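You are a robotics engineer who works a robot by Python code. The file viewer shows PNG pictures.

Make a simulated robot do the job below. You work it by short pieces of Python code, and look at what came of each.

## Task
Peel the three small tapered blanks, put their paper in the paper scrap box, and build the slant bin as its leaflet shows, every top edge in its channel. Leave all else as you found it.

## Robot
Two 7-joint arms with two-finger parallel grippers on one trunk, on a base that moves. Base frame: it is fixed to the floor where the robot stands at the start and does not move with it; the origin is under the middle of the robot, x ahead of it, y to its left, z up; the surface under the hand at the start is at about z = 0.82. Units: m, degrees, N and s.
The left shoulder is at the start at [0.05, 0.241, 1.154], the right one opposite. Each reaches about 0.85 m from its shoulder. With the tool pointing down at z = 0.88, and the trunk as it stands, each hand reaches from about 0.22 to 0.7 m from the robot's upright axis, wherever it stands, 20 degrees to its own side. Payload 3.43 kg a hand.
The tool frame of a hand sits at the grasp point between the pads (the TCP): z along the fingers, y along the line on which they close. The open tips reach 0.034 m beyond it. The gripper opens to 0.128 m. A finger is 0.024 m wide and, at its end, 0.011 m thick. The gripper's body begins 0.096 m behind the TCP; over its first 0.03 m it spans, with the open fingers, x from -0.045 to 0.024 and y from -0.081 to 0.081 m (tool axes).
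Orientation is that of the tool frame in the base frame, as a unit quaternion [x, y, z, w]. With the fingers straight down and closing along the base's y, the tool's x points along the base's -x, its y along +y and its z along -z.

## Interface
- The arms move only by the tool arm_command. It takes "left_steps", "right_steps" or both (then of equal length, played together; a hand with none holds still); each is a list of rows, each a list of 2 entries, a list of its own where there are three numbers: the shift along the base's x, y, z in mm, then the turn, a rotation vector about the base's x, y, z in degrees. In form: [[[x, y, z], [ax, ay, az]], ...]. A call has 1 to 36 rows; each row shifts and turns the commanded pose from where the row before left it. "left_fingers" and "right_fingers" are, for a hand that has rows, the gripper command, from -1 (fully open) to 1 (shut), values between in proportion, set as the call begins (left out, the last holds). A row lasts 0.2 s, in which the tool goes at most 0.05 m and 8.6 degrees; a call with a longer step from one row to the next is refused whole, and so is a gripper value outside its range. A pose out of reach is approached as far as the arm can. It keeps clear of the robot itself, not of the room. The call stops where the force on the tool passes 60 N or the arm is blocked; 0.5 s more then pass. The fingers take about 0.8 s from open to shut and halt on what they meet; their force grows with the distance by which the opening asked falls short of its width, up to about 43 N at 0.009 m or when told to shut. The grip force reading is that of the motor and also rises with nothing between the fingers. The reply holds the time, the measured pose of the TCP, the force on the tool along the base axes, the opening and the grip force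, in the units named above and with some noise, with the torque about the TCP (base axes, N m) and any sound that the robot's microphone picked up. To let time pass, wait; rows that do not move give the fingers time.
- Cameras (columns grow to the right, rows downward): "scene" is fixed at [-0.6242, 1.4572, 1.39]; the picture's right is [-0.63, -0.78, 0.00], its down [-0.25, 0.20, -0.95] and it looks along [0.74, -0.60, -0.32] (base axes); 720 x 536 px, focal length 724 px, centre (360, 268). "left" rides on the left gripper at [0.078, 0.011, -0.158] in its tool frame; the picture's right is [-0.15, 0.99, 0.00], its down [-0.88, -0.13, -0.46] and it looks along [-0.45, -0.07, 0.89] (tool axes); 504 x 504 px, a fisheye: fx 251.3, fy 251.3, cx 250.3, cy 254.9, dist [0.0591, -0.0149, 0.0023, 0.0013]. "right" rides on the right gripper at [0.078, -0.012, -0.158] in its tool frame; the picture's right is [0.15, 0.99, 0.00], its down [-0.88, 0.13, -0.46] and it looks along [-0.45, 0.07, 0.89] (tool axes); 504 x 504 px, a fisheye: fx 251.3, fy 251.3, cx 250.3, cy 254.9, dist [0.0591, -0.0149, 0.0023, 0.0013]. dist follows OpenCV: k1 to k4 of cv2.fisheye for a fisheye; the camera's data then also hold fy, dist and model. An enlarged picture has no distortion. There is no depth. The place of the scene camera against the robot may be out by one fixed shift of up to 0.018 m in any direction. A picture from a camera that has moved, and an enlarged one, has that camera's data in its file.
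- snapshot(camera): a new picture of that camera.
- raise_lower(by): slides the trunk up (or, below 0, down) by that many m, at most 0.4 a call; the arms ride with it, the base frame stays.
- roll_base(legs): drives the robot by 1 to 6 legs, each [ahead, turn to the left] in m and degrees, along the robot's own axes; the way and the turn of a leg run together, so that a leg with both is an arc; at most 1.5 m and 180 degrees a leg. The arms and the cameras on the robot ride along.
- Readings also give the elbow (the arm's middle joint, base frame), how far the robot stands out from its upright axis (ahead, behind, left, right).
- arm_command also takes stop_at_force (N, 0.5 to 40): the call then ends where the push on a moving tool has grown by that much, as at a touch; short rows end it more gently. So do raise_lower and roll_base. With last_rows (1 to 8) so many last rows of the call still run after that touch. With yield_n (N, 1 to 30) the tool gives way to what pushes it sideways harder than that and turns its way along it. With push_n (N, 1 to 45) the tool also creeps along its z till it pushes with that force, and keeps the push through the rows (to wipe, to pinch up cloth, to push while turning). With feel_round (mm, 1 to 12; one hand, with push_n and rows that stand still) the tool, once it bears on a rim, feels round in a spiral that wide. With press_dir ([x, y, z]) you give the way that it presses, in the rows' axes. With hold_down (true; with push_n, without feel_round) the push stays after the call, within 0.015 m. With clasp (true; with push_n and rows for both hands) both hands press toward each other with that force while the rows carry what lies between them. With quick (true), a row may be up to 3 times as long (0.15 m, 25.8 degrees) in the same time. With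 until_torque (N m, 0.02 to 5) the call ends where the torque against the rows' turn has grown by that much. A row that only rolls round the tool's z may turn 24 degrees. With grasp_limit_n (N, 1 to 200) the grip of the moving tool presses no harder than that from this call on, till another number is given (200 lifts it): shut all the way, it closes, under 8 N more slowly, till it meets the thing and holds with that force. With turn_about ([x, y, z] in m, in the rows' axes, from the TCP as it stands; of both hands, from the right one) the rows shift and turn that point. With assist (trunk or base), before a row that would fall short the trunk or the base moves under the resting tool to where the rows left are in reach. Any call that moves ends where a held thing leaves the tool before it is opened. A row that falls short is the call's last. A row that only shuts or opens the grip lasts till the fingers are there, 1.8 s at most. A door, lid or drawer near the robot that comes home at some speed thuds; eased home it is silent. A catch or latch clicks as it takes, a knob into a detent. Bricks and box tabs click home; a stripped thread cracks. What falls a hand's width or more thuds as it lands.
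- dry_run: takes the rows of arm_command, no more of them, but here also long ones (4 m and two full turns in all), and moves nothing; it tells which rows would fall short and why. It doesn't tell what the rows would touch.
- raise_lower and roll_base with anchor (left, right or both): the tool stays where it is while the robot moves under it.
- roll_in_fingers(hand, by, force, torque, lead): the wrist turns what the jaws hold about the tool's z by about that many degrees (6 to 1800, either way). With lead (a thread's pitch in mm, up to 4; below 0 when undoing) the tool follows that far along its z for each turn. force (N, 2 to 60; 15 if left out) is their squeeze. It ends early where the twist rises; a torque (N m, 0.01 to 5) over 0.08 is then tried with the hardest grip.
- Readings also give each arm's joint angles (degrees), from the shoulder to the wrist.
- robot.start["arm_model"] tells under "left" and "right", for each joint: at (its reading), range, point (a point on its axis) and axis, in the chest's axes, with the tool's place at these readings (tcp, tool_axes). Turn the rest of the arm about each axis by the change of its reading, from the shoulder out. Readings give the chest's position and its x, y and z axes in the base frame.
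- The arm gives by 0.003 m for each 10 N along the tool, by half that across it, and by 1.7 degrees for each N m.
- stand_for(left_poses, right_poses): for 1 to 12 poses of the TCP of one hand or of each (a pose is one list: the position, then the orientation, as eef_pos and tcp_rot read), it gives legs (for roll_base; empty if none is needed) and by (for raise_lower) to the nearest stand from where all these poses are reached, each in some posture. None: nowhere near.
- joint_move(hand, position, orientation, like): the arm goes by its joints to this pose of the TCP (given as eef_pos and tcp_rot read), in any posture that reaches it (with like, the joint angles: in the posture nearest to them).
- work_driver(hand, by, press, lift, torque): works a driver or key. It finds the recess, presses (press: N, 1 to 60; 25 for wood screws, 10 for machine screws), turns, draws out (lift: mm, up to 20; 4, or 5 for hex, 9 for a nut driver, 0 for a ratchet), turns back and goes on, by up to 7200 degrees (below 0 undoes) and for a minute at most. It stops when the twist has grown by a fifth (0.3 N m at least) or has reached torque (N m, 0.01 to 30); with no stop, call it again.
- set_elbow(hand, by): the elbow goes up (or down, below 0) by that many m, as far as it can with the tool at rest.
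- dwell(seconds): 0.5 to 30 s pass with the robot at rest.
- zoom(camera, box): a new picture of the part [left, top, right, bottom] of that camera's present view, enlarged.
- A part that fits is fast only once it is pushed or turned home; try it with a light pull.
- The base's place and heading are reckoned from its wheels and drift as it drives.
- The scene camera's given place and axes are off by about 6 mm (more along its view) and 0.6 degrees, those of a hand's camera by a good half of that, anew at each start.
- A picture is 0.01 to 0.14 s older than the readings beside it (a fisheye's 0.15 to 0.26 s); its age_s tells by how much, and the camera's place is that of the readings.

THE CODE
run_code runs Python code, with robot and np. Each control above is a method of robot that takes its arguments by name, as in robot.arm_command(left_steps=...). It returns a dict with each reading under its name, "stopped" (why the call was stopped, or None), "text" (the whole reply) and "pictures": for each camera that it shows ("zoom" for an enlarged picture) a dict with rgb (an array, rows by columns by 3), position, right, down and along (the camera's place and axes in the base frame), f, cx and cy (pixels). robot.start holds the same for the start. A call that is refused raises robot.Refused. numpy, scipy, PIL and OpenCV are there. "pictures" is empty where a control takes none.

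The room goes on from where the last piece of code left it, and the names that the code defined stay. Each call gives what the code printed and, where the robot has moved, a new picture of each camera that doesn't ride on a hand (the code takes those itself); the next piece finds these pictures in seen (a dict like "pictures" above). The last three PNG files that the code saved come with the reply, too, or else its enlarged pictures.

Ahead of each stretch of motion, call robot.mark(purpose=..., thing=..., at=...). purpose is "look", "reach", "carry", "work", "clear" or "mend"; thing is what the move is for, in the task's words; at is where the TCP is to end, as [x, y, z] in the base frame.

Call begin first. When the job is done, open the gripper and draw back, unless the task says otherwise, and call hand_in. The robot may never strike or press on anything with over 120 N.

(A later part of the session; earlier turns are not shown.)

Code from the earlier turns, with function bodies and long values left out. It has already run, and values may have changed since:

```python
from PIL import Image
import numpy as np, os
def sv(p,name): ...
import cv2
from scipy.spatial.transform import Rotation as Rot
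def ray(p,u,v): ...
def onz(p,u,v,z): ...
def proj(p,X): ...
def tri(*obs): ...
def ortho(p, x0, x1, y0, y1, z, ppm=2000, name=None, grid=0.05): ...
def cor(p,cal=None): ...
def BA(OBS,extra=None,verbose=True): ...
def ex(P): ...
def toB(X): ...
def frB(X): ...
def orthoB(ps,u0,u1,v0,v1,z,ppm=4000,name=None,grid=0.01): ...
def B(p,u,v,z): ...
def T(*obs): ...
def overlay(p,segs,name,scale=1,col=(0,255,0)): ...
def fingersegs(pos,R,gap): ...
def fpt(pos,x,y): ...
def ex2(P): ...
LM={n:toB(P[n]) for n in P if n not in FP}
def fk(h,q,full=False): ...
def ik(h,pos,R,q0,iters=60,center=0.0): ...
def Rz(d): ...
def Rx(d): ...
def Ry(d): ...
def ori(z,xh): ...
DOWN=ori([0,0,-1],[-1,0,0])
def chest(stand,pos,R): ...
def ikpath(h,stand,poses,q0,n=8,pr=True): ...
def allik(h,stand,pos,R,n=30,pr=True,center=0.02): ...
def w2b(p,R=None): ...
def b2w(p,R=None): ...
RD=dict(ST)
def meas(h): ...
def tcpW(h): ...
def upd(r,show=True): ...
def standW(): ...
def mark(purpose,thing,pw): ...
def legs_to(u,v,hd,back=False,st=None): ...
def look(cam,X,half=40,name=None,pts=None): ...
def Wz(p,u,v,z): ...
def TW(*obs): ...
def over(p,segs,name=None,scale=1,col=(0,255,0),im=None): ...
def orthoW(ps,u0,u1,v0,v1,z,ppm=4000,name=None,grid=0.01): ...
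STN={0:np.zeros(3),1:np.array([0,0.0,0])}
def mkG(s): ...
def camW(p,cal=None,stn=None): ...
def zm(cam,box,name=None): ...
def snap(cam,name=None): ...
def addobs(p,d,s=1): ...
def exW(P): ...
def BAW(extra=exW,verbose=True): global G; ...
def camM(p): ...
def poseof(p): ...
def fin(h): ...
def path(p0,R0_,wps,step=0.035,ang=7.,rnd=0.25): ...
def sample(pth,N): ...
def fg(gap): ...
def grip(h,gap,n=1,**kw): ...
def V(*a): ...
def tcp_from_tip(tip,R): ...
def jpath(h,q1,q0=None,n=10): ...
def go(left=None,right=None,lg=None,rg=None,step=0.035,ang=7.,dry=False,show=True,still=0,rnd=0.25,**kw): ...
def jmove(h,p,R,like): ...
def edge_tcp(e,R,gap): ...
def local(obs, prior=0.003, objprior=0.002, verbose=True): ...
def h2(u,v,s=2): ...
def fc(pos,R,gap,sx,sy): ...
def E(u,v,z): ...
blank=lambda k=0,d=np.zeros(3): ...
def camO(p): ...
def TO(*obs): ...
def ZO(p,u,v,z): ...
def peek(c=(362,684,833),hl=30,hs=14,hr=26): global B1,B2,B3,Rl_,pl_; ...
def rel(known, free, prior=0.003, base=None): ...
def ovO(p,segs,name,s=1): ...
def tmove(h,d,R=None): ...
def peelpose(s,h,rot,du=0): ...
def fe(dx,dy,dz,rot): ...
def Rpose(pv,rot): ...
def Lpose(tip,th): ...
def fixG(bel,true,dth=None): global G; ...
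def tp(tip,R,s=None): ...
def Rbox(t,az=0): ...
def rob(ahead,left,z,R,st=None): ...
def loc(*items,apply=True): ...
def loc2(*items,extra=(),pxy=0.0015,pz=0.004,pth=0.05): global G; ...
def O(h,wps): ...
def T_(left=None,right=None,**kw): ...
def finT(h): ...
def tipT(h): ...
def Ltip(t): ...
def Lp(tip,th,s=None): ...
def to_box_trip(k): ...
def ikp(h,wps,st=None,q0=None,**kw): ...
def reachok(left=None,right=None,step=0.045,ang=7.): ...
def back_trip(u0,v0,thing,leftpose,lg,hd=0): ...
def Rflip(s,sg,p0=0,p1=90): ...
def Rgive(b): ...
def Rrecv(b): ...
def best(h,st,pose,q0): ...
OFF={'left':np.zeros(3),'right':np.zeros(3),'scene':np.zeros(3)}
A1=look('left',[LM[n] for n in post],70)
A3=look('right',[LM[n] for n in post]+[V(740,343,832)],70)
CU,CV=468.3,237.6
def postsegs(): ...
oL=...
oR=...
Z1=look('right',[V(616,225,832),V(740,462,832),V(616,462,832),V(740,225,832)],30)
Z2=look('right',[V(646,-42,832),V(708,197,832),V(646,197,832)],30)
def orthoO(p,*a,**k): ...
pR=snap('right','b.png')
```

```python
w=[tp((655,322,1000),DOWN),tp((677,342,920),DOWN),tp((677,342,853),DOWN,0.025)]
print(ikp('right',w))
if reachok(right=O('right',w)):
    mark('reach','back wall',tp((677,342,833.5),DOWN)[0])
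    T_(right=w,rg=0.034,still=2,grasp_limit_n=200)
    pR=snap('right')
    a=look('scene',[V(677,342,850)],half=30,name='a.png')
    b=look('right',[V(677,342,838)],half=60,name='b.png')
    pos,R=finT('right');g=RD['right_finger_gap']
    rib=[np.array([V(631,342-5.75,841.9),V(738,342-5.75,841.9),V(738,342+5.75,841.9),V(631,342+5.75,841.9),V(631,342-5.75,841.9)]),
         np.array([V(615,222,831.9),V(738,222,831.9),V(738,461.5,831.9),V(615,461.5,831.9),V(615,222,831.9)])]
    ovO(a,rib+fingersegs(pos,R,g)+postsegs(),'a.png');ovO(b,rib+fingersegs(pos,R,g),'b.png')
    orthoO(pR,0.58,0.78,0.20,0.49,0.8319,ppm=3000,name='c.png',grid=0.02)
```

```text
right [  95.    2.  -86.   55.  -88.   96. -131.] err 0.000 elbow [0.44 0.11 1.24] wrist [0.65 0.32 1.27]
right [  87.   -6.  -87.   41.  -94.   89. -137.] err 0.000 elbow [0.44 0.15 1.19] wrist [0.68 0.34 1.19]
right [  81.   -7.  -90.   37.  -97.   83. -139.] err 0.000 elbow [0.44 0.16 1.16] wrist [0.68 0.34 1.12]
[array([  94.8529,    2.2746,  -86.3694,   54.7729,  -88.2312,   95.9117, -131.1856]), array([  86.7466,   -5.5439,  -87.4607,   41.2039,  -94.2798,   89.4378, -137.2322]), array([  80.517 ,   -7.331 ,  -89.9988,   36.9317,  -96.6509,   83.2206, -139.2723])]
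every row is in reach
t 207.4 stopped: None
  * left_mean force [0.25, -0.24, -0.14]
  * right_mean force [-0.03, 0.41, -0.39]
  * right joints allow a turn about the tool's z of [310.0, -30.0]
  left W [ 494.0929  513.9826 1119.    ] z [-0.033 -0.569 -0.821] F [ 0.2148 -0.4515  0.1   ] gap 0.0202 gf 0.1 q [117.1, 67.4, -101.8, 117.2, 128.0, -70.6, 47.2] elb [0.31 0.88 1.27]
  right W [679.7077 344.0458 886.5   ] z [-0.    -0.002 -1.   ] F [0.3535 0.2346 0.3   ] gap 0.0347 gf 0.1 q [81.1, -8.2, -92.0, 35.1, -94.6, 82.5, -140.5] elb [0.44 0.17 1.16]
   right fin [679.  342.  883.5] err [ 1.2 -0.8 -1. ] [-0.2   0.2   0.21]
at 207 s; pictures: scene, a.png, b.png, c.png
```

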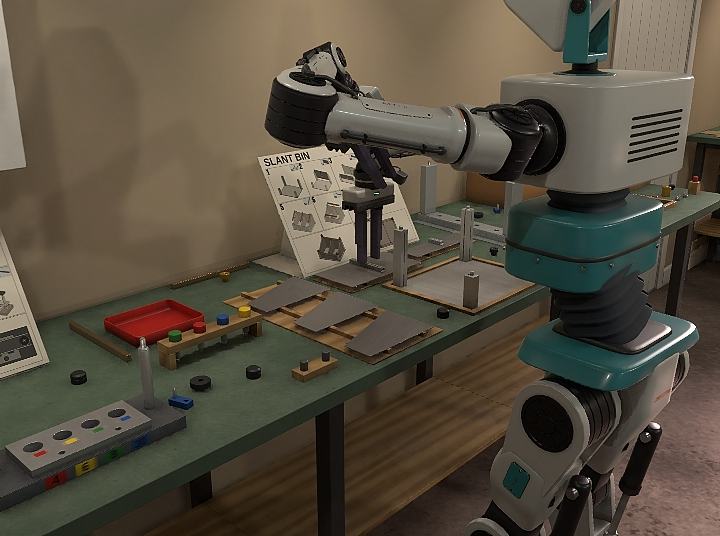

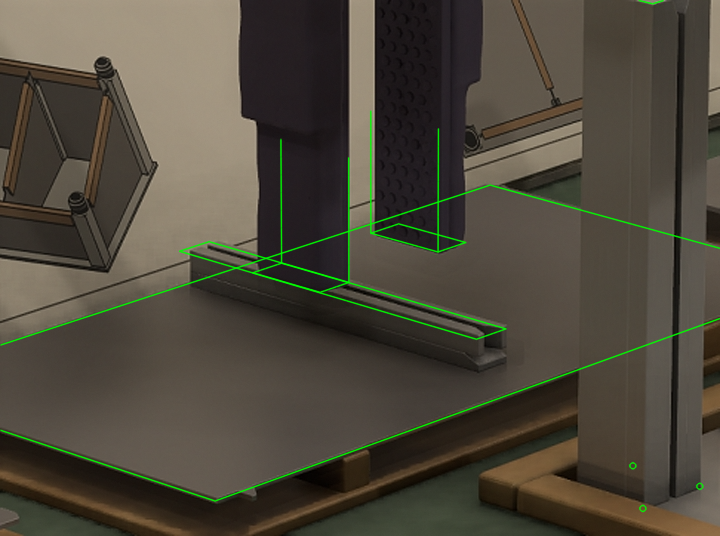

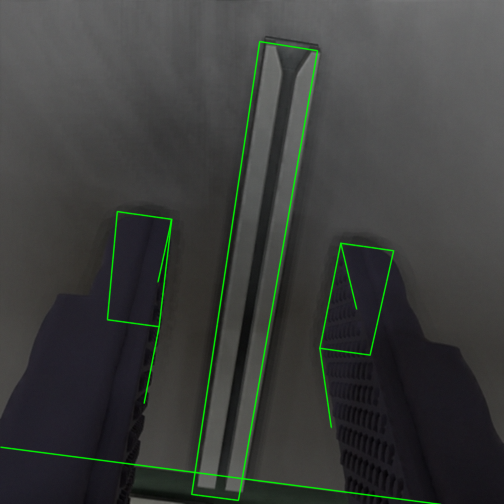

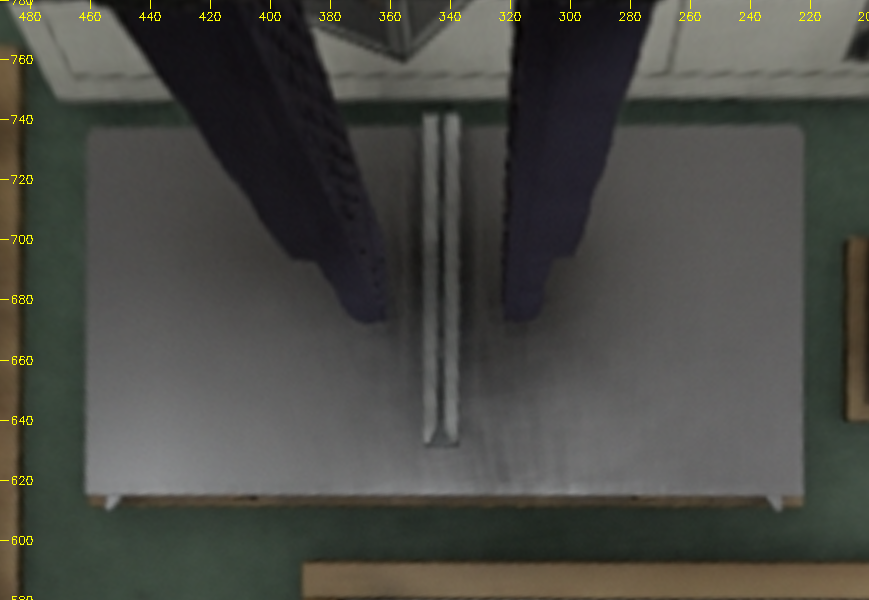

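```python
T_(right=[tp((676,343,833.4),DOWN)],rg=0.024,step=0.01,still=1,stop_at_force=8)
print(tipT('right')*1000)
a=look('scene',[V(677,342,845)],half=24)
pos,R=finT('right');ovO(a,fingersegs(pos,R,RD['right_finger_gap']),'a.png')
```

```text
t 208.6 stopped: None
  * right joints allow a turn about the tool's z of [310.0, -30.0]
  left W [ 493.7008  514.0619 1119.2   ] z [-0.033 -0.569 -0.821] F [-0.195   0.5495 -1.5   ] gap 0.0202 gf 0.0 q [117.1, 67.4, -101.8, 117.2, 128.0, -70.6, 47.2] elb [0.31 0.88 1.27]
  right W [676.69   345.2678 868.6   ] z [ 0.002 -0.002 -1.   ] F [-0.904  -0.9395  2.3   ] gap 0.0243 gf 0.1 q [79.3, -9.1, -92.6, 33.5, -95.1, 80.8, -141.0] elb [0.43 0.17 1.15]
   right fin [675.8 344.3 866.3] err [-1.   0.6  1.4] [-0.07  0.13  0.27]
[674.9361 343.5352 834.7703]
at 209 s; pictures: scene, a.png
```

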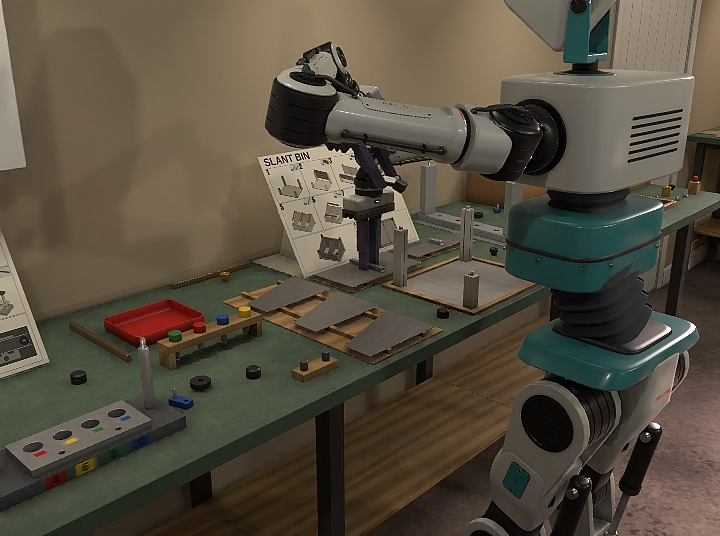

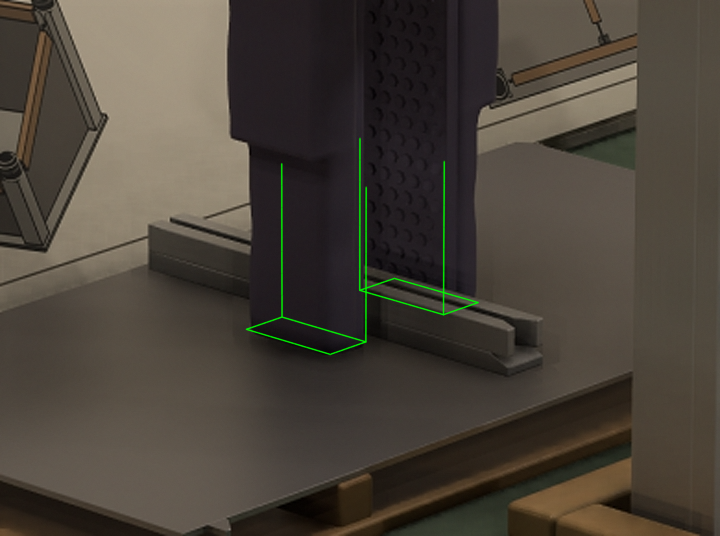

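```python
T_(right=[tp((677.3,342.2,831.6),DOWN)],rg=0,still=4)
print(tipT('right')*1000)
GW={}
pos,R=finT('right')
# wall frame: origin = middle of top edge (mid-plane), ex along length, ey = rib side normal, ez = towards top edge
def setobj(h,o,E):
    pos,R=finT(h);GW[h]=(R.T@(o-pos),R.T@E)
def getobj(h,pose=None):
    pos,R=pose or finT(h);return pos+R@GW[h][0],R@GW[h][1]
Eb=np.array([[0,-1,0],[0,0,1],[-1,0,0]],float).T
print(np.linalg.det(Eb))
setobj('right',V(615,342,831.15),Eb)
print(GW)
if 0.007<RD['right_finger_gap']<0.014:
    mark('carry','back wall',V(460,310,1040))
    T_(right=[tp((677.3,342.2,850),DOWN,0.012),tp((675,342,900),DOWN,0.03)],still=1)
    a=look('scene',[V(677,342,880)],half=50,name='a.png')
    def wallsegs(o,E,H=123,L=239.5):
        c=np.array([[-L/2,0,0],[L/2,0,0],[L/2,0,-H],[-L/2,0,-H],[-L/2,0,0]])/1000
        r=np.array([[-5.75,10,-16],[5.75,10,-16],[5.75,10,-H],[-5.75,10,-H],[-5.75,10,-16]])/1000
        return [o+c@E.T,o+r@E.T]
    ovO(a,wallsegs(*getobj('right')),'a.png')
```

```text
t 209.6 stopped: None
  * left_mean force [0.26, -0.15, 0.31]
  * right_mean force [-1.09, 0.51, 6.65]
  * right joints allow a turn about the tool's z of [310.0, -30.0]
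  left W [ 494.6424  514.1776 1117.8   ] z [-0.033 -0.569 -0.821] F [-0.2742  0.1574  0.4   ] gap 0.0202 gf 0.2 q [117.0, 67.4, -101.8, 117.2, 128.0, -70.5, 47.2] elb [0.31 0.88 1.27]
  right W [679.8088 345.5557 869.4   ] z [ 0.002 -0.002 -1.   ] F [-1.1356  0.9437  6.7   ] gap 0.0107 gf 43.5 q [79.3, -9.2, -92.6, 33.0, -95.1, 80.6, -141.1] elb [0.44 0.17 1.16]
   right fin [676.8 345.3 866.3] err [-1.3  2.4  3.1] [ 0.03 -0.13  0.05]
[676.0687 344.5915 834.7428]
1.0
{'right': (array([ 0.0611, -0.0025,  0.0375]), array([[ 0.0009, -0.0023,  1.    ],
       [-1.    ,  0.0006,  0.0009],
       [-0.0006, -1.    , -0.0023]]))}
t 211.1 stopped: None
  * right joints allow a turn about the tool's z of [310.0, -30.0]
  left W [ 493.9969  515.0222 1118.8   ] z [-0.033 -0.569 -0.821] F [0.0198 0.098  1.4   ] gap 0.0202 gf 0.0 q [117.1, 67.4, -101.8, 117.2, 128.0, -70.6, 47.2] elb [0.31 0.88 1.27]
  right W [675.9007 342.8768 934.7   ] z [-0.002  0.    -1.   ] F [ 0.2367  0.6663 -4.    ] gap 0.0107 gf 42.7 q [85.7, -5.4, -90.4, 41.4, -92.8, 86.8, -137.2] elb [0.44 0.15 1.19]
   right fin [674.8 341.6 931.6] err [-1.  -1.1 -0. ] [0.01 0.2  0.08]
at 211 s; pictures: scene, a.png
```

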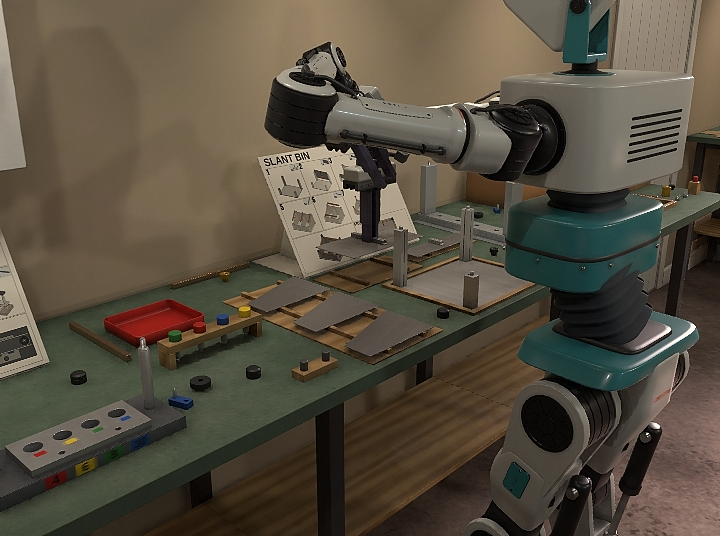

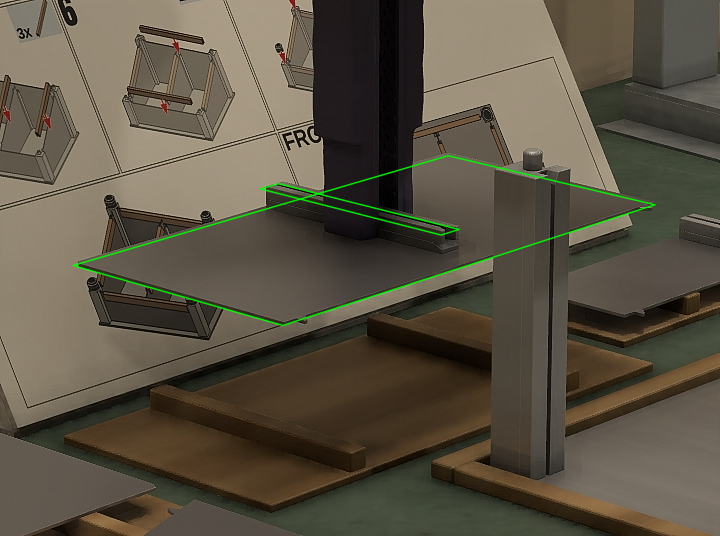

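```python
from scipy.spatial import cKDTree
def boxpts(lo,hi,s=6):
    ax=[np.linspace(a,b,max(2,int(np.ceil((b-a)/s))+1)) for a,b in zip(lo,hi)]
    P=np.stack(np.meshgrid(*ax,indexing='ij'),-1).reshape(-1,3)
    m=((np.abs(P-np.array(lo))<1e-6)|(np.abs(P-np.array(hi))<1e-6)).any(1)
    return P[m]/1000
def handpts(h,gap):
    g=gap*500;P=[]
    for s in (1,-1):
        for lo,hi in (((-12,g,-5),(12,g+11,34)),((-14,g,-96),(14,g+22,-5))):
            q=boxpts(lo,hi,5);q[:,1]*=s;P.append(q)
    P.append(boxpts((-45,-81,-126),(24,81,-96),10));P.append(boxpts((-48,-55,-270),(48,55,-126),12))
    cy=11 if h=='left' else -12
    P.append(boxpts((45,cy-25,-200),(105,cy+25,-140),10))
    return np.concatenate(P)
def wallpts(H=123,L=239.5):
    return np.concatenate([boxpts((-L/2,-.75,-H),(L/2,.75,0),6),boxpts((-5.75,0,-H),(5.75,10,-16),5)])
STAT={}
for n,(u,v,z) in dict(FL=(373.3,362.6,900),FR=(373.3,112.6,900),BL=(563.3,362.6,960),BR=(563.3,112.6,960)).items():
    STAT[n]=boxpts((u-11,v-11,822),(u+11,v+11,z),5)
zz,vv=np.meshgrid(np.arange(819,1080,10),np.arange(50,475,10));STAT['leaflet']=np.c_[750+0.7*(zz.ravel()-819),vv.ravel(),zz.ravel()]/1000
STAT['damper']=boxpts((555,-130,819),(595,-90,1010),8)
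def sweep(left=None,right=None,gaps=(0.02,0.011),obj={},n=30,step=0.035,ang=7.,start={},skip=()):
    poses={}
    for h,w in (('left',left),('right',right)):
        p0=start.get(h) or finT(h)
        if w:
            c,X,Q=path(*p0,w,step,ang);i=np.linspace(0,len(X)-1,n).astype(int)
            poses[h]=[(X[k],Rot.from_quat(Q[k]).as_matrix()) for k in i]
        else: poses[h]=[p0]*n
    res={}
    trees={k:cKDTree(v) for k,v in STAT.items() if k not in skip}
    for k in range(n):
        B={}
        for h,g in zip(('left','right'),gaps):
            p,R=poses[h][k];B[h]=p+handpts(h,g)@R.T
            if h in obj:
                o,E=getobj(h,(p,R));B[h+'_obj']=o+obj[h]@E.T
        for a,P in B.items():
            for s,t in trees.items():
                d=t.query(P,distance_upper_bound=0.08)[0].min()
                if d<res.get((a,s),(0.08,))[0]: res[(a,s)]=(d,k)
            d=P[:,2].min()-0.819
            if d<res.get((a,'table'),(0.08,))[0]: res[(a,'table')]=(d,k)
        for a in [x for x in B if x.startswith('left')]:
            t=cKDTree(B[a])
            for b in [x for x in B if x.startswith('right')]:
                d=t.query(B[b],distance_upper_bound=0.08)[0].min()
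                if d<res.get((a,b),(0.08,))[0]: res[(a,b)]=(d,k)
    print({k:(round(v[0]*1000),v[1]) for k,v in res.items()})
Rg=Rx(55)@Rz(-90)@DOWN;Rr=Rx(-35)@DOWN
wr=[tp((668,338,1000),DOWN),tp((570,320,1030),Rx(15)@Rz(-55)@DOWN),tp((460,310,1040),Rg)]
o,E=getobj('right',wr[-1]);print(o*1000,E)
wl=[tp(o*1000+E[:,2]*90+np.array([15,30,0]),Rr),tp(o*1000+E[:,2]*25,Rr)]
ikp('right',wr);ikp('left',wl)
sweep(wl,wr,obj={'right':wallpts()})
reachok(O('left',wl),O('right',wr))
```

```text
[ 457.464   347.8601 1088.054 ] [[-1.      0.0006  0.0009]
 [ 0.0001 -0.8205  0.5717]
 [ 0.0011  0.5717  0.8205]]
right [  95.   -3.  -87.   46.  -88.   95. -135.] err 0.000 elbow [0.44 0.14 1.24] wrist [0.67 0.34 1.27]
right [ 91.  23. -77.  90. -82.  90. -61.] err 0.000 elbow [ 0.42 -0.    1.22] wrist [0.57 0.25 1.29]
right [ 65.  59. -64. 123. -64.  55. -43.] err 0.000 elbow [ 0.28 -0.14  1.15] wrist [0.46 0.09 1.19]
left [125.  57. -97. 118. 132. -69.  65.] err 0.000 elbow [0.34 0.84 1.32] wrist [0.47 0.58 1.38]
left [ 122.   47. -101.  123.  123.  -55.   75.] err 0.000 elbow [0.37 0.81 1.33] wrist [0.46 0.52 1.33]
{('right_obj', 'BL'): (35, 3), ('right_obj', 'leaflet'): (56, 0), ('right_obj', 'table'): (76, 0), ('right', 'BL'): (66, 12), ('right_obj', 'BR'): (77, 13), ('left', 'right'): (68, 17), ('left', 'right_obj'): (27, 29)}
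every row is in reach
at 211 s; pictures: scene
```

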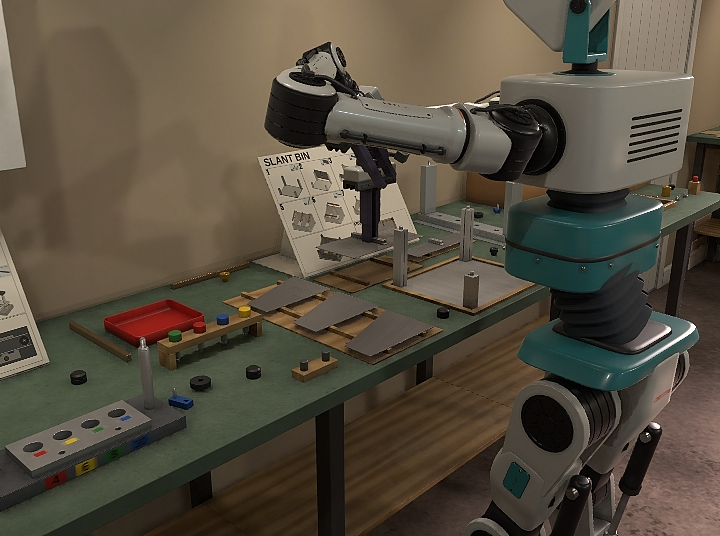

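```python
mark('carry','back wall',wr[-1][0])
T_(left=wl,right=wr,lg=0.022,still=2,ang=6.5)
pL=snap('left');pR=snap('right')
o,E=getobj('right');pos,R=finT('left');fs=fingersegs(pos,R,RD['left_finger_gap'])
a=look('scene',[o],half=60);b=look('left',[o],half=200);c=look('right',[o],half=150)
for p,n in ((a,'a.png'),(b,'b.png'),(c,'c.png')): ovO(p,wallsegs(o,E)+fs,n)
```

```text
t 215.8 stopped: None
  * left_mean force [0.31, -0.38, 0.05]
  * right_mean force [0.1, 0.02, -4.43]
  * left joints allow a turn about the tool's z of [260.0, -130.0]
  * right joints allow a turn about the tool's z of [260.0, -130.0]
  left W [ 457.0333  381.0904 1136.5   ] z [ 0.001 -0.575 -0.818] F [-0.0198 -0.098  -0.4   ] gap 0.0223 gf 0.0 q [121.2, 47.3, -100.3, 123.1, 123.0, -55.4, 74.9] elb [0.38 0.81 1.33]
  right W [ 461.7241  285.6702 1058.3   ] z [ 0.001  0.818 -0.575] F [ 0.2753  0.3525 -4.6   ] gap 0.0107 gf 43.4 q [65.8, 59.5, -65.1, 122.6, -64.2, 55.0, -42.6] elb [ 0.28 -0.14  1.15]
   left fin [ 457.7  380.6 1137.3] err [ 1.  -0.4  0.1] [-0.12  0.01 -0.04]
   right fin [ 462.6  285.2 1057.1] err [ 1.8  2.4 -0. ] [-0.08 -0.07 -0.03]
at 216 s; pictures: scene, a.png, b.png, c.png
```

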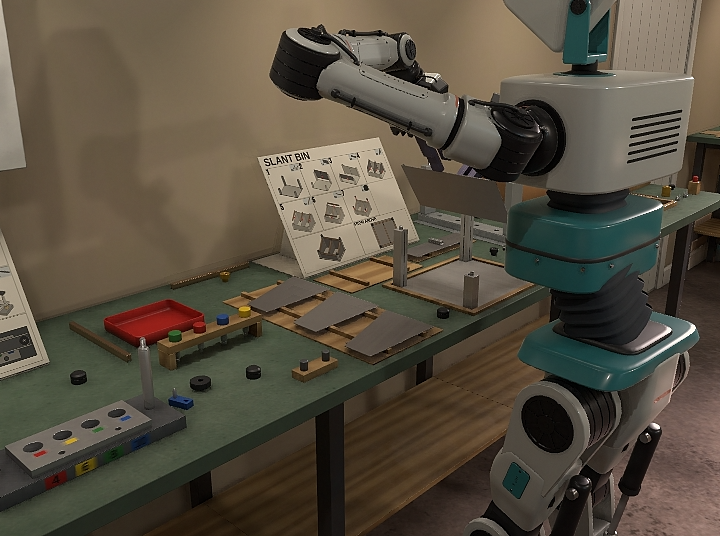

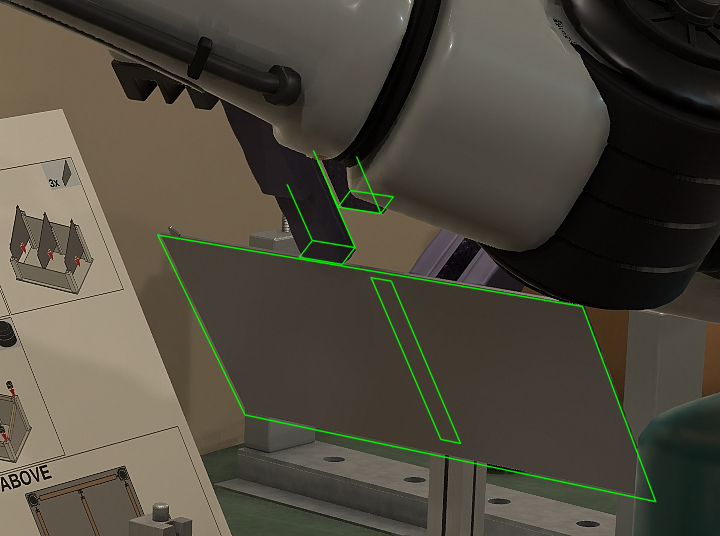

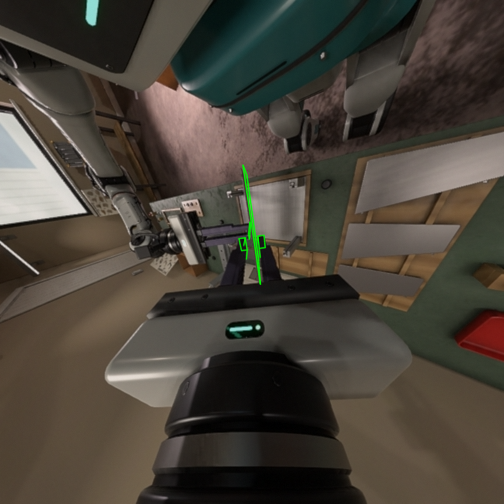

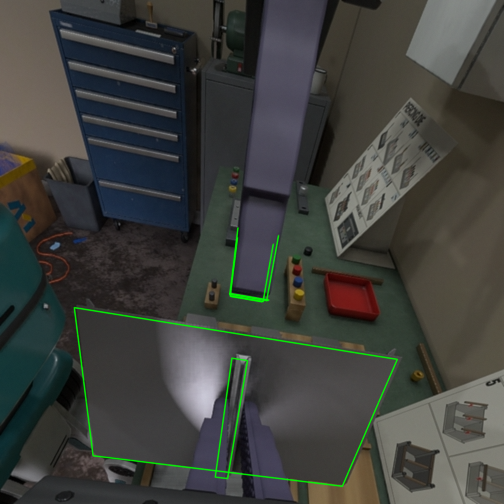

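```python
GW['right']=(np.array([0.0611,0.0,0.0375]),np.array([[0,0,1.],[-1,0,0],[0,-1,0]]))
o,E=getobj('right');pos,R=finT('left');fs=fingersegs(pos,R,RD['left_finger_gap'])
b=look('left',[o,pos+0.034*R[:,2]],half=55);c=look('right',[o,pos+0.034*R[:,2]],half=50)
for p,n in ((b,'b.png'),(c,'c.png')): ovO(p,wallsegs(o,E)+fs,n)
Image.fromarray(b['rgb']).save('a.png')
print('wall in left tool',(R.T@(o-pos)*1000).round(1),(R.T@E).round(3))
```

```text
wall in left tool [-3.3  2.6 57.5] [[ 1.     0.001  0.001]
 [ 0.001 -1.    -0.001]
 [ 0.001  0.001 -1.   ]]
at 216 s; pictures: b.png, c.png, a.png
```

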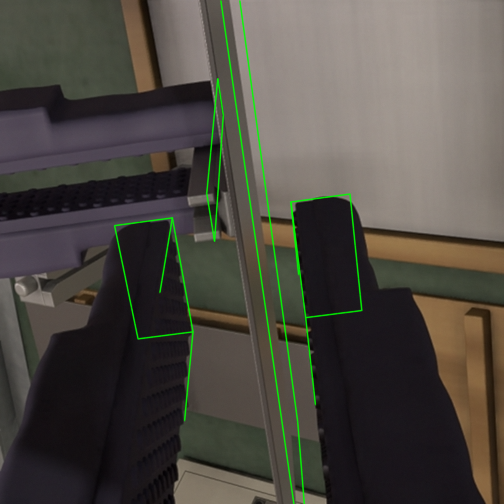

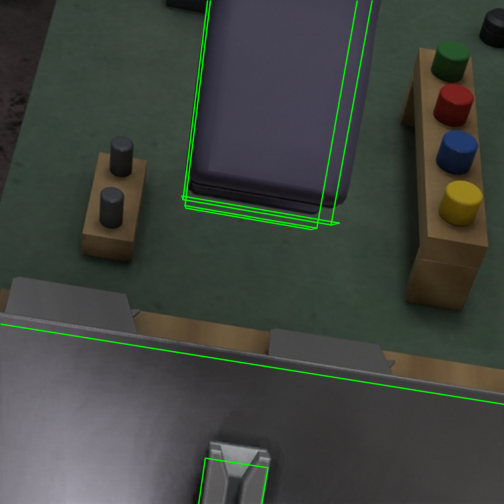

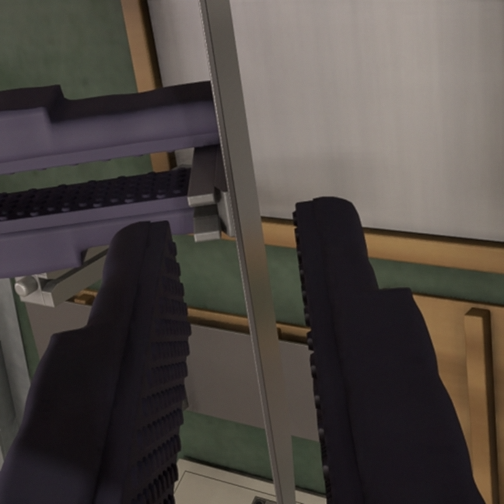

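```python
def onplane(p,u,v,o,n):
    c0,d=ray(camO(p),u,v);return c0+d*((o-c0)@n)/(d@n)
def inobj(p,u,v,o,E,y=0): return (E.T@(onplane(p,u,v,o+E[:,1]*y/1000,E[:,1])-o)*1000).round(1)
print(c['f'])
print('edge',inobj(c,0,314,o,E,.75),inobj(c,504,395,o,E,.75),inobj(c,250,354,o,E,.75))
print('rib start',inobj(c,211,442,o,E,2.2),inobj(c,270,450,o,E,2.2))
print('finger tip near pad',inobj(c,189,190,o,E,11),inobj(c,345,208,o,E,11))
print('finger far',inobj(c,190,196,o,E,-11),inobj(c,318,213,o,E,-11))
# left camera: top edge line on plane z=57.5 in left tool
for uv in ((203,0),(207,0),(228,0),(274,504),(295,504)):
    print(uv,(R.T@(onplane(b,*uv,o,E[:,2])-pos)*1000).round(1),(R.T@(onplane(b,*uv,o-0.123*E[:,2],E[:,2])-pos)*1000).round(1))
```

```text
1009.2
edge [45.3  0.8  1.6] [-47.4   0.8   1.6] [0.1 0.8 1.6]
rib start [  4.8   2.2 -14.4] [ -6.3   2.2 -14.2]
finger tip near pad [14.5 11.  25.1] [-10.9  11.   26.3]
finger far [ 14.6 -11.   25.2] [ -8.8 -11.   25.9]
(203, 0) [46.1 -0.7 57.6] [ 25.9  -8.  180.6]
(207, 0) [46.   0.1 57.6] [ 25.7  -6.9 180.6]
(228, 0) [45.4  4.1 57.6] [ 24.9  -0.7 180.6]
(274, 504) [-71.5  -2.1  57.5] [-157.8  -10.2  180.3]
(295, 504) [-72.2   2.9  57.4] [-158.9   -2.5  180.3]
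at 216 s; pictures: none, as the robot has not moved
```

```python
tgt=tmove('left',(-3,-1,36.3))
mark('reach','back wall',tgt[0])
go(left=[tgt],step=0.014,still=1,stop_at_force=6,grasp_limit_n=200)
c=look('right',[o],half=40,name='c.png');b=look('left',[o],half=55,name='b.png')
```

```text
t 217.7 stopped: None
  * left joints allow a turn about the tool's z of [260.0, -130.0]
  left W [ 461.4248  360.9207 1107.    ] z [ 0.001 -0.575 -0.818] F [ 0.2732 -0.6673 -0.6   ] gap 0.0223 gf 0.1 q [118.8, 42.9, -103.9, 123.3, 117.9, -49.5, 77.7] elb [0.39 0.79 1.33]
  right W [ 461.8221  285.6504 1058.3   ] z [ 0.001  0.817 -0.577] F [ 0.0792  0.3921 -3.3   ] gap 0.0107 gf 42.9 q [65.6, 59.5, -65.3, 122.5, -64.4, 54.9, -42.8] elb [ 0.28 -0.14  1.15]
   left fin [ 461.1  359.5 1106.6] err [ 1.4  0.3 -1.5] [-0.11 -0.01 -0.2 ]
at 218 s; pictures: scene, c.png, b.png
```

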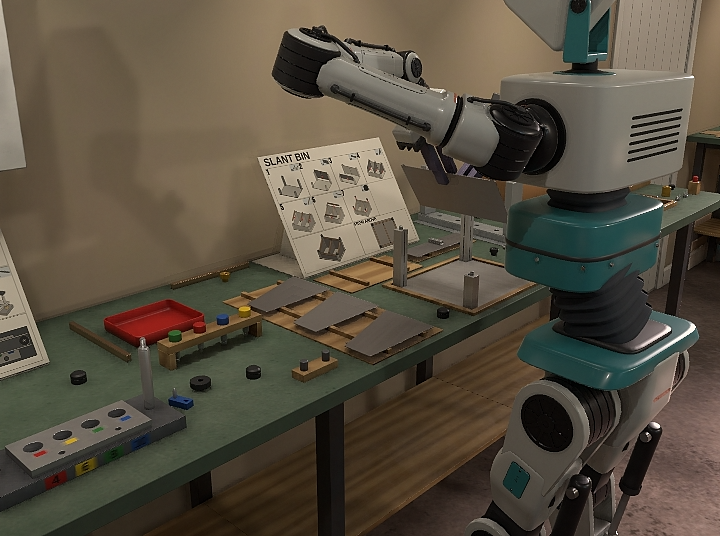

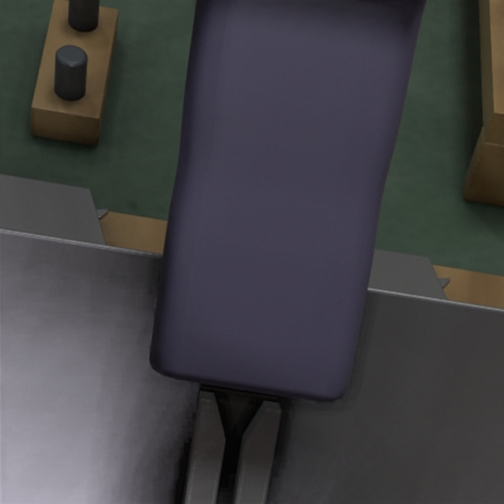

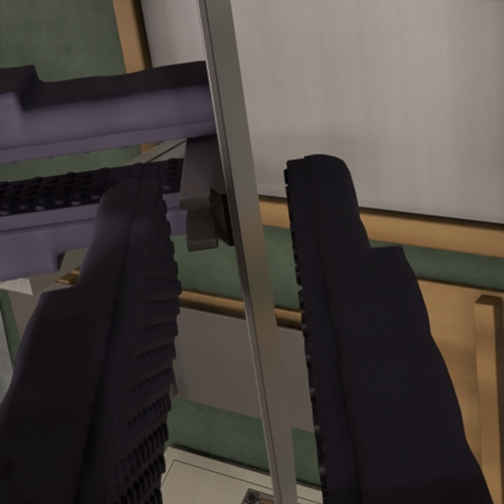

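```python
grip('left',0,1)
Ri=Rz(-90)@DOWN
o,E=getobj('right');o=o+E[:,2]*0.0016
pos,R=finT('left');print('wall in left',(R.T@(o-pos)*1000).round(1),(R.T@E).round(3))
GW['left']=(np.array([0.001,0,0.0215]),np.array([[1.,0,0],[0,-1,0],[0,0,-1]]))
pr,Rr_=finT('right')
wr0=[(pr-0.035*Rr_[:,2],Rr_,0.02)]
wr=wr0+[tp((490,190,1085),Rx(40)@Rz(-70)@DOWN),tp((600,80,1070),Rx(10)@Rz(-25)@DOWN),tp((677,66,990),DOWN)]
wl=[(pos+V(0,2,2),R,0.001),tp((485,325,1100),Rz(-15)@Rx(-15)@DOWN),tp((535,270,1100),Rz(-55)@DOWN),tp((563.3,238,1078),Ri)]
ikp('right',wr);ikp('left',wl)
sweep(wl,wr,gaps=(0.0015,0.026),obj={'left':wallpts()})
```

```text
t 218.7 stopped: None
  * left_mean force [0.1, 0.53, -0.15]
  * right_mean force [0.05, -0.6, -4.07]
  * left joints allow a turn about the tool's z of [260.0, -130.0]
  left W [ 461.4447  361.0188 1107.3   ] z [ 0.002 -0.575 -0.818] F [1.4139 0.9385 0.8   ] gap 0.0011 gf 43.3 q [118.9, 42.8, -103.8, 123.3, 117.9, -49.7, 77.8] elb [0.4  0.79 1.32]
  right W [ 461.6449  285.2782 1058.7   ] z [-0.     0.819 -0.574] F [-2.2001 -1.7998 -3.8   ] gap 0.0107 gf 43.0 q [65.6, 59.6, -65.2, 122.5, -64.2, 54.9, -43.0] elb [ 0.28 -0.14  1.15]
wall in left [-0.2  2.7 18.7] [[ 1.    -0.002  0.003]
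 [-0.002 -1.     0.001]
 [ 0.003 -0.001 -1.   ]]
right [ 67.  63. -62. 122. -58.  59. -46.] err 0.000 elbow [ 0.26 -0.15  1.16] wrist [0.46 0.06 1.22]
right [ 77.  64. -58. 111. -60.  82. -65.] err 0.000 elbow [ 0.27 -0.16  1.19] wrist [0.49 0.02 1.29]
right [ 102.   47.  -86.   81.  -75.   98. -122.] err 0.000 elbow [ 0.34 -0.1   1.26] wrist [0.6  0.03 1.34]
right [  93.   32.  -87.   60.  -90.   96. -155.] err 0.000 elbow [ 0.4  -0.04  1.23] wrist [0.68 0.07 1.26]
left [ 119.   43. -104.  123.  118.  -50.   77.] err 0.000 elbow [0.39 0.79 1.32] wrist [0.46 0.5  1.3 ]
left [ 122.   22. -100.  100.  126.  -74.   62.] err 0.000 elbow [0.43 0.68 1.37] wrist [0.5  0.39 1.36]
left [118.  -2. -99.  70. 120. -91.  20.] err 0.000 elbow [0.44 0.55 1.35] wrist [0.54 0.27 1.37]
left [112. -10. -97.  56. 114. -93. -20.] err 0.000 elbow [0.44 0.51 1.32] wrist [0.56 0.24 1.35]
{('left_obj', 'BL'): (8, 29), ('left', 'right'): (35, 0), ('left_obj', 'right'): (0, 0), ('left_obj', 'BR'): (8, 29)}
at 219 s; pictures: scene
```

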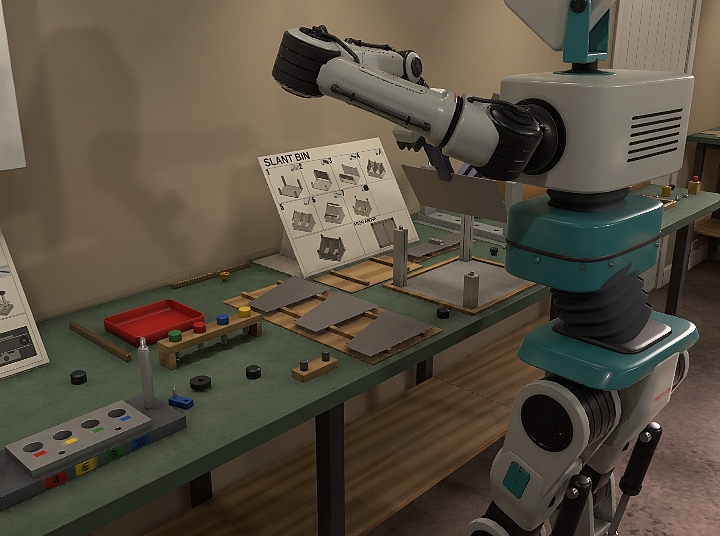

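```python
wr2=[tp((490,170,1090),Rx(40)@Rz(-70)@DOWN),tp((600,70,1070),Rx(10)@Rz(-25)@DOWN),tp((677,66,990),DOWN)]
wl2=[tp((478,335,1105),Rz(-12)@Rx(-17)@DOWN),tp((530,280,1105),Rz(-50)@DOWN),tp((563.3,238,1082),Ri)]
sweep(wl2,wr2,gaps=(0.0015,0.026),obj={'left':wallpts()},start={'right':wr0[0][:2]})
mark('clear','back wall',wr0[0][0])
grip('right',0.026,1)
T_(right=wr0,still=0)
print(RD['left_contact_force'])
b=look('left',[o],half=55,name='b.png')
c=look('right',[o],half=120,name='c.png')
```

```text
{('left_obj', 'BL'): (12, 29), ('left', 'right'): (43, 0), ('left_obj', 'right'): (27, 0), ('left_obj', 'BR'): (12, 29)}
t 219.4 stopped: None
  * left_mean force [-0.05, 0.89, -0.17]
  * right_mean force [-0.43, -0.76, -1.11]
  * right joints allow a turn about the tool's z of [260.0, -130.0]
  left W [ 460.0495  359.6684 1105.9   ] z [ 0.001 -0.57  -0.822] F [ 0.1356 -0.8436  0.3   ] gap 0.0011 gf 42.9 q [118.9, 42.5, -103.9, 123.2, 117.8, -49.7, 78.0] elb [0.4  0.79 1.32]
  right W [ 462.5646  284.2761 1058.5   ] z [-0.002  0.819 -0.574] F [0.3733 0.3326 0.4   ] gap 0.0258 gf 0.1 q [65.6, 59.5, -65.2, 122.5, -64.2, 54.9, -43.0] elb [ 0.28 -0.14  1.15]
t 220.2 stopped: None
  * right joints allow a turn about the tool's z of [230.0, -130.0]
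  left W [ 460.2257  359.5307 1106.3   ] z [ 0.001 -0.57  -0.822] F [-0.4703  0.1971  0.7   ] gap 0.0011 gf 43.2 q [118.9, 42.5, -103.9, 123.2, 117.8, -49.7, 77.9] elb [0.4  0.79 1.32]
  right W [ 464.2754  257.4047 1078.5   ] z [ 0.003  0.819 -0.574] F [0.8644 0.7435 0.3   ] gap 0.0258 gf 0.1 q [66.5, 63.1, -62.0, 121.3, -58.8, 58.9, -46.0] elb [ 0.26 -0.15  1.16]
   right fin [ 464.1  258.9 1079.4] err [1.7 2.6 1.9] [ 0.01 -0.   -0.05]
[-0.5, 0.1, 0.7]
at 220 s; pictures: scene, b.png, c.png
```

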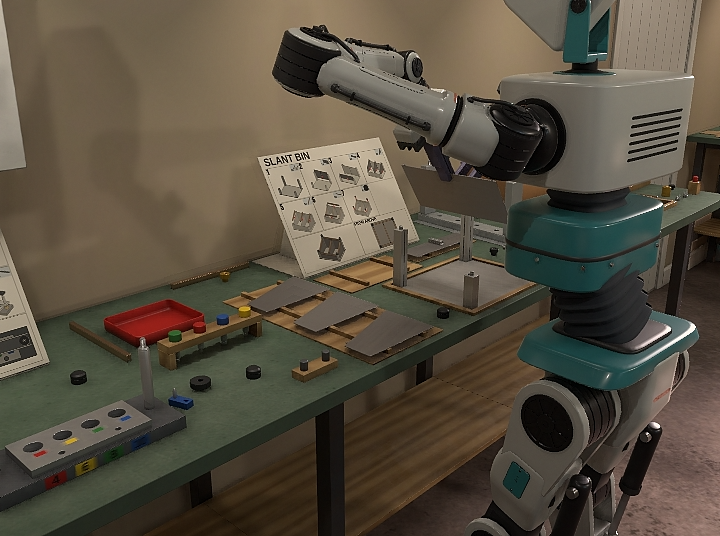

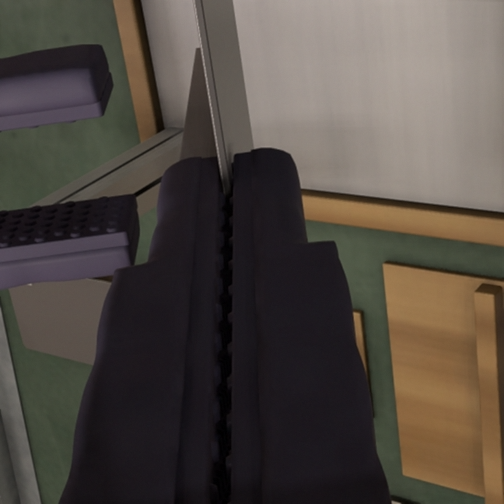

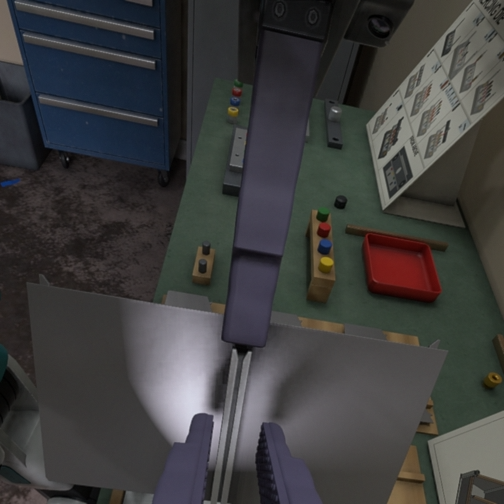

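```python
mark('carry','back wall',tp((563.3,238,932),Ri)[0])
T_(left=wl2,right=wr2,still=2,ang=6)
pL=snap('left');pR=snap('right')
o,E=getobj('left');pos,R=finT('left');fs=fingersegs(pos,R,RD['left_finger_gap'])
print(o*1000,E)
a=look('scene',[V(563,238,1000)],half=62);b=look('left',[V(563,355,960)],half=40);c=look('right',[V(563,120,960)],half=40)
for p,n in ((a,'a.png'),(b,'b.png'),(c,'c.png')): ovO(p,wallsegs(o,E)+fs+postsegs(),n)
```

```text
t 224.6 stopped: None
  * left_mean force [0.0, -0.17, -4.26]
  * right_mean force [0.02, 0.06, 0.27]
  * left joints allow a turn about the tool's z of [150.0, -190.0]
  * right joints allow a turn about the tool's z of [330.0, -10.0]
  left W [ 565.4324  237.9812 1116.    ] z [ 0.003 -0.003 -1.   ] F [ 0.8822 -0.1783 -4.1   ] gap 0.0011 gf 43.2 q [111.9, -10.4, -95.9, 55.7, 113.3, -94.0, -20.4] elb [0.44 0.51 1.32]
  right W [ 678.9552   68.229  1023.5   ] z [-0.    -0.002 -1.   ] F [-0.4891  0.6089 -1.2   ] gap 0.0258 gf 0.0 q [89.4, 31.0, -78.8, 59.7, -96.1, 99.2, -156.0] elb [ 0.4  -0.04  1.21]
   left fin [ 563.3  239.9 1115.4] err [ 0.8  2.6 -1.4] [ 0.01 -0.07 -0.15]
   right fin [ 678.3   66.2 1021.5] err [ 0.5 -0.5 -0.1] [-0.17  0.14  0.14]
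[ 564.1706  241.6171 1093.1144] [[ 0.0027 -1.     -0.0012]
 [ 1.      0.0027 -0.0003]
 [ 0.0003 -0.0012  1.    ]]
at 225 s; pictures: scene, a.png, b.png, c.png
```

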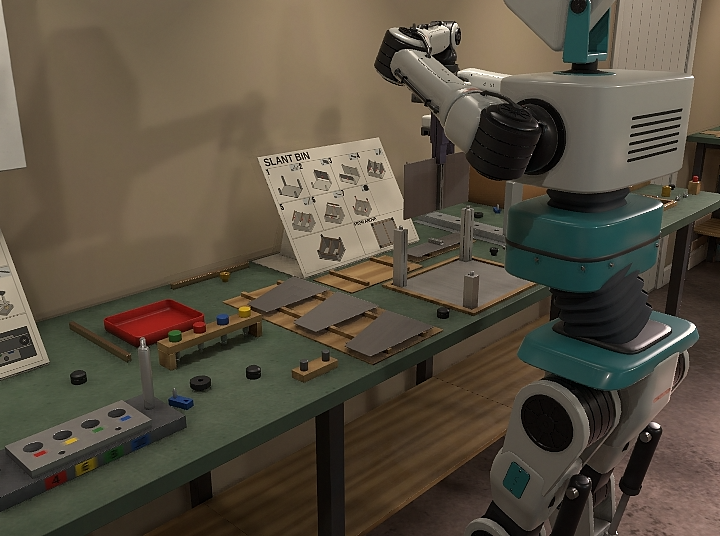

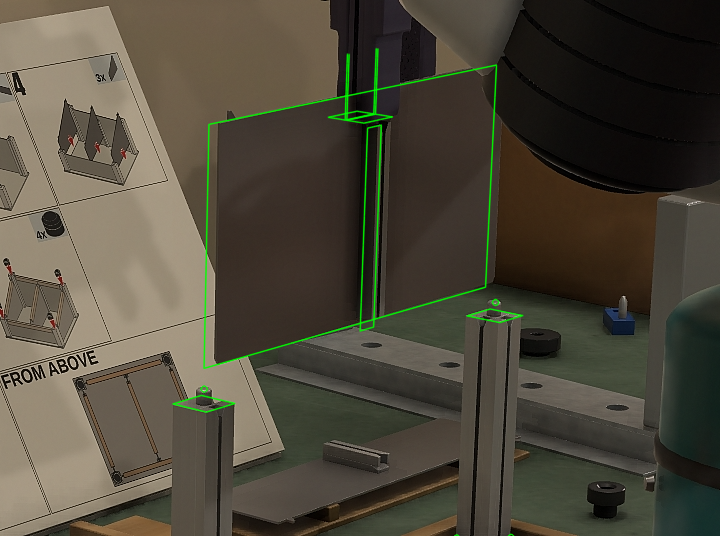

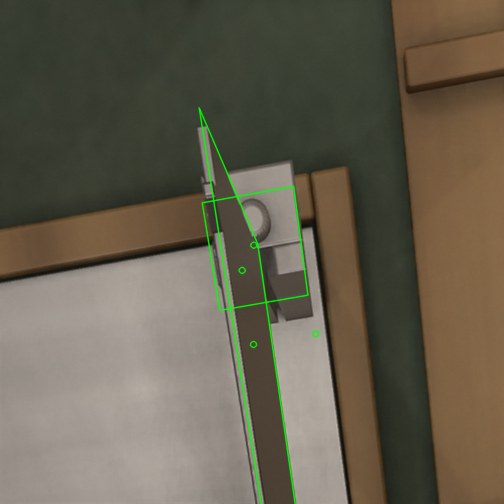

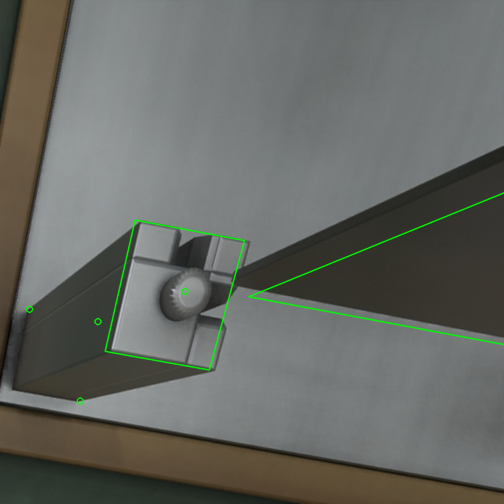

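```python
def big(p,name,s=2):
    im=cv2.resize(np.ascontiguousarray(p['rgb']).astype(np.uint8),None,fx=s,fy=s,interpolation=cv2.INTER_CUBIC);Image.fromarray(im).save(name)
def pair(ps,name,gain=1.0):
    H=max(p['rgb'].shape[0] for p in ps)
    im=np.concatenate([np.pad(p['rgb'],((0,H-p['rgb'].shape[0]),(0,0),(0,0))) for p in ps],1)
    Image.fromarray(np.clip(im.astype(float)*gain,0,255).astype(np.uint8)).save(name)
s1=look('scene',[V(563,357,962)],half=14);s2=look('scene',[V(563,118,962)],half=14)
l1=look('left',[V(563,362,955)],half=22);r1=look('right',[V(563,118,958)],half=25)
pair([s1,s2],'a.png',1.5);pair([l1,r1],'b.png',1.2)
s3=look('scene',[V(563,238,1085)],half=18);pair([s3],'c.png',2)
```

```text
at 225 s; pictures: a.png, b.png, c.png
```

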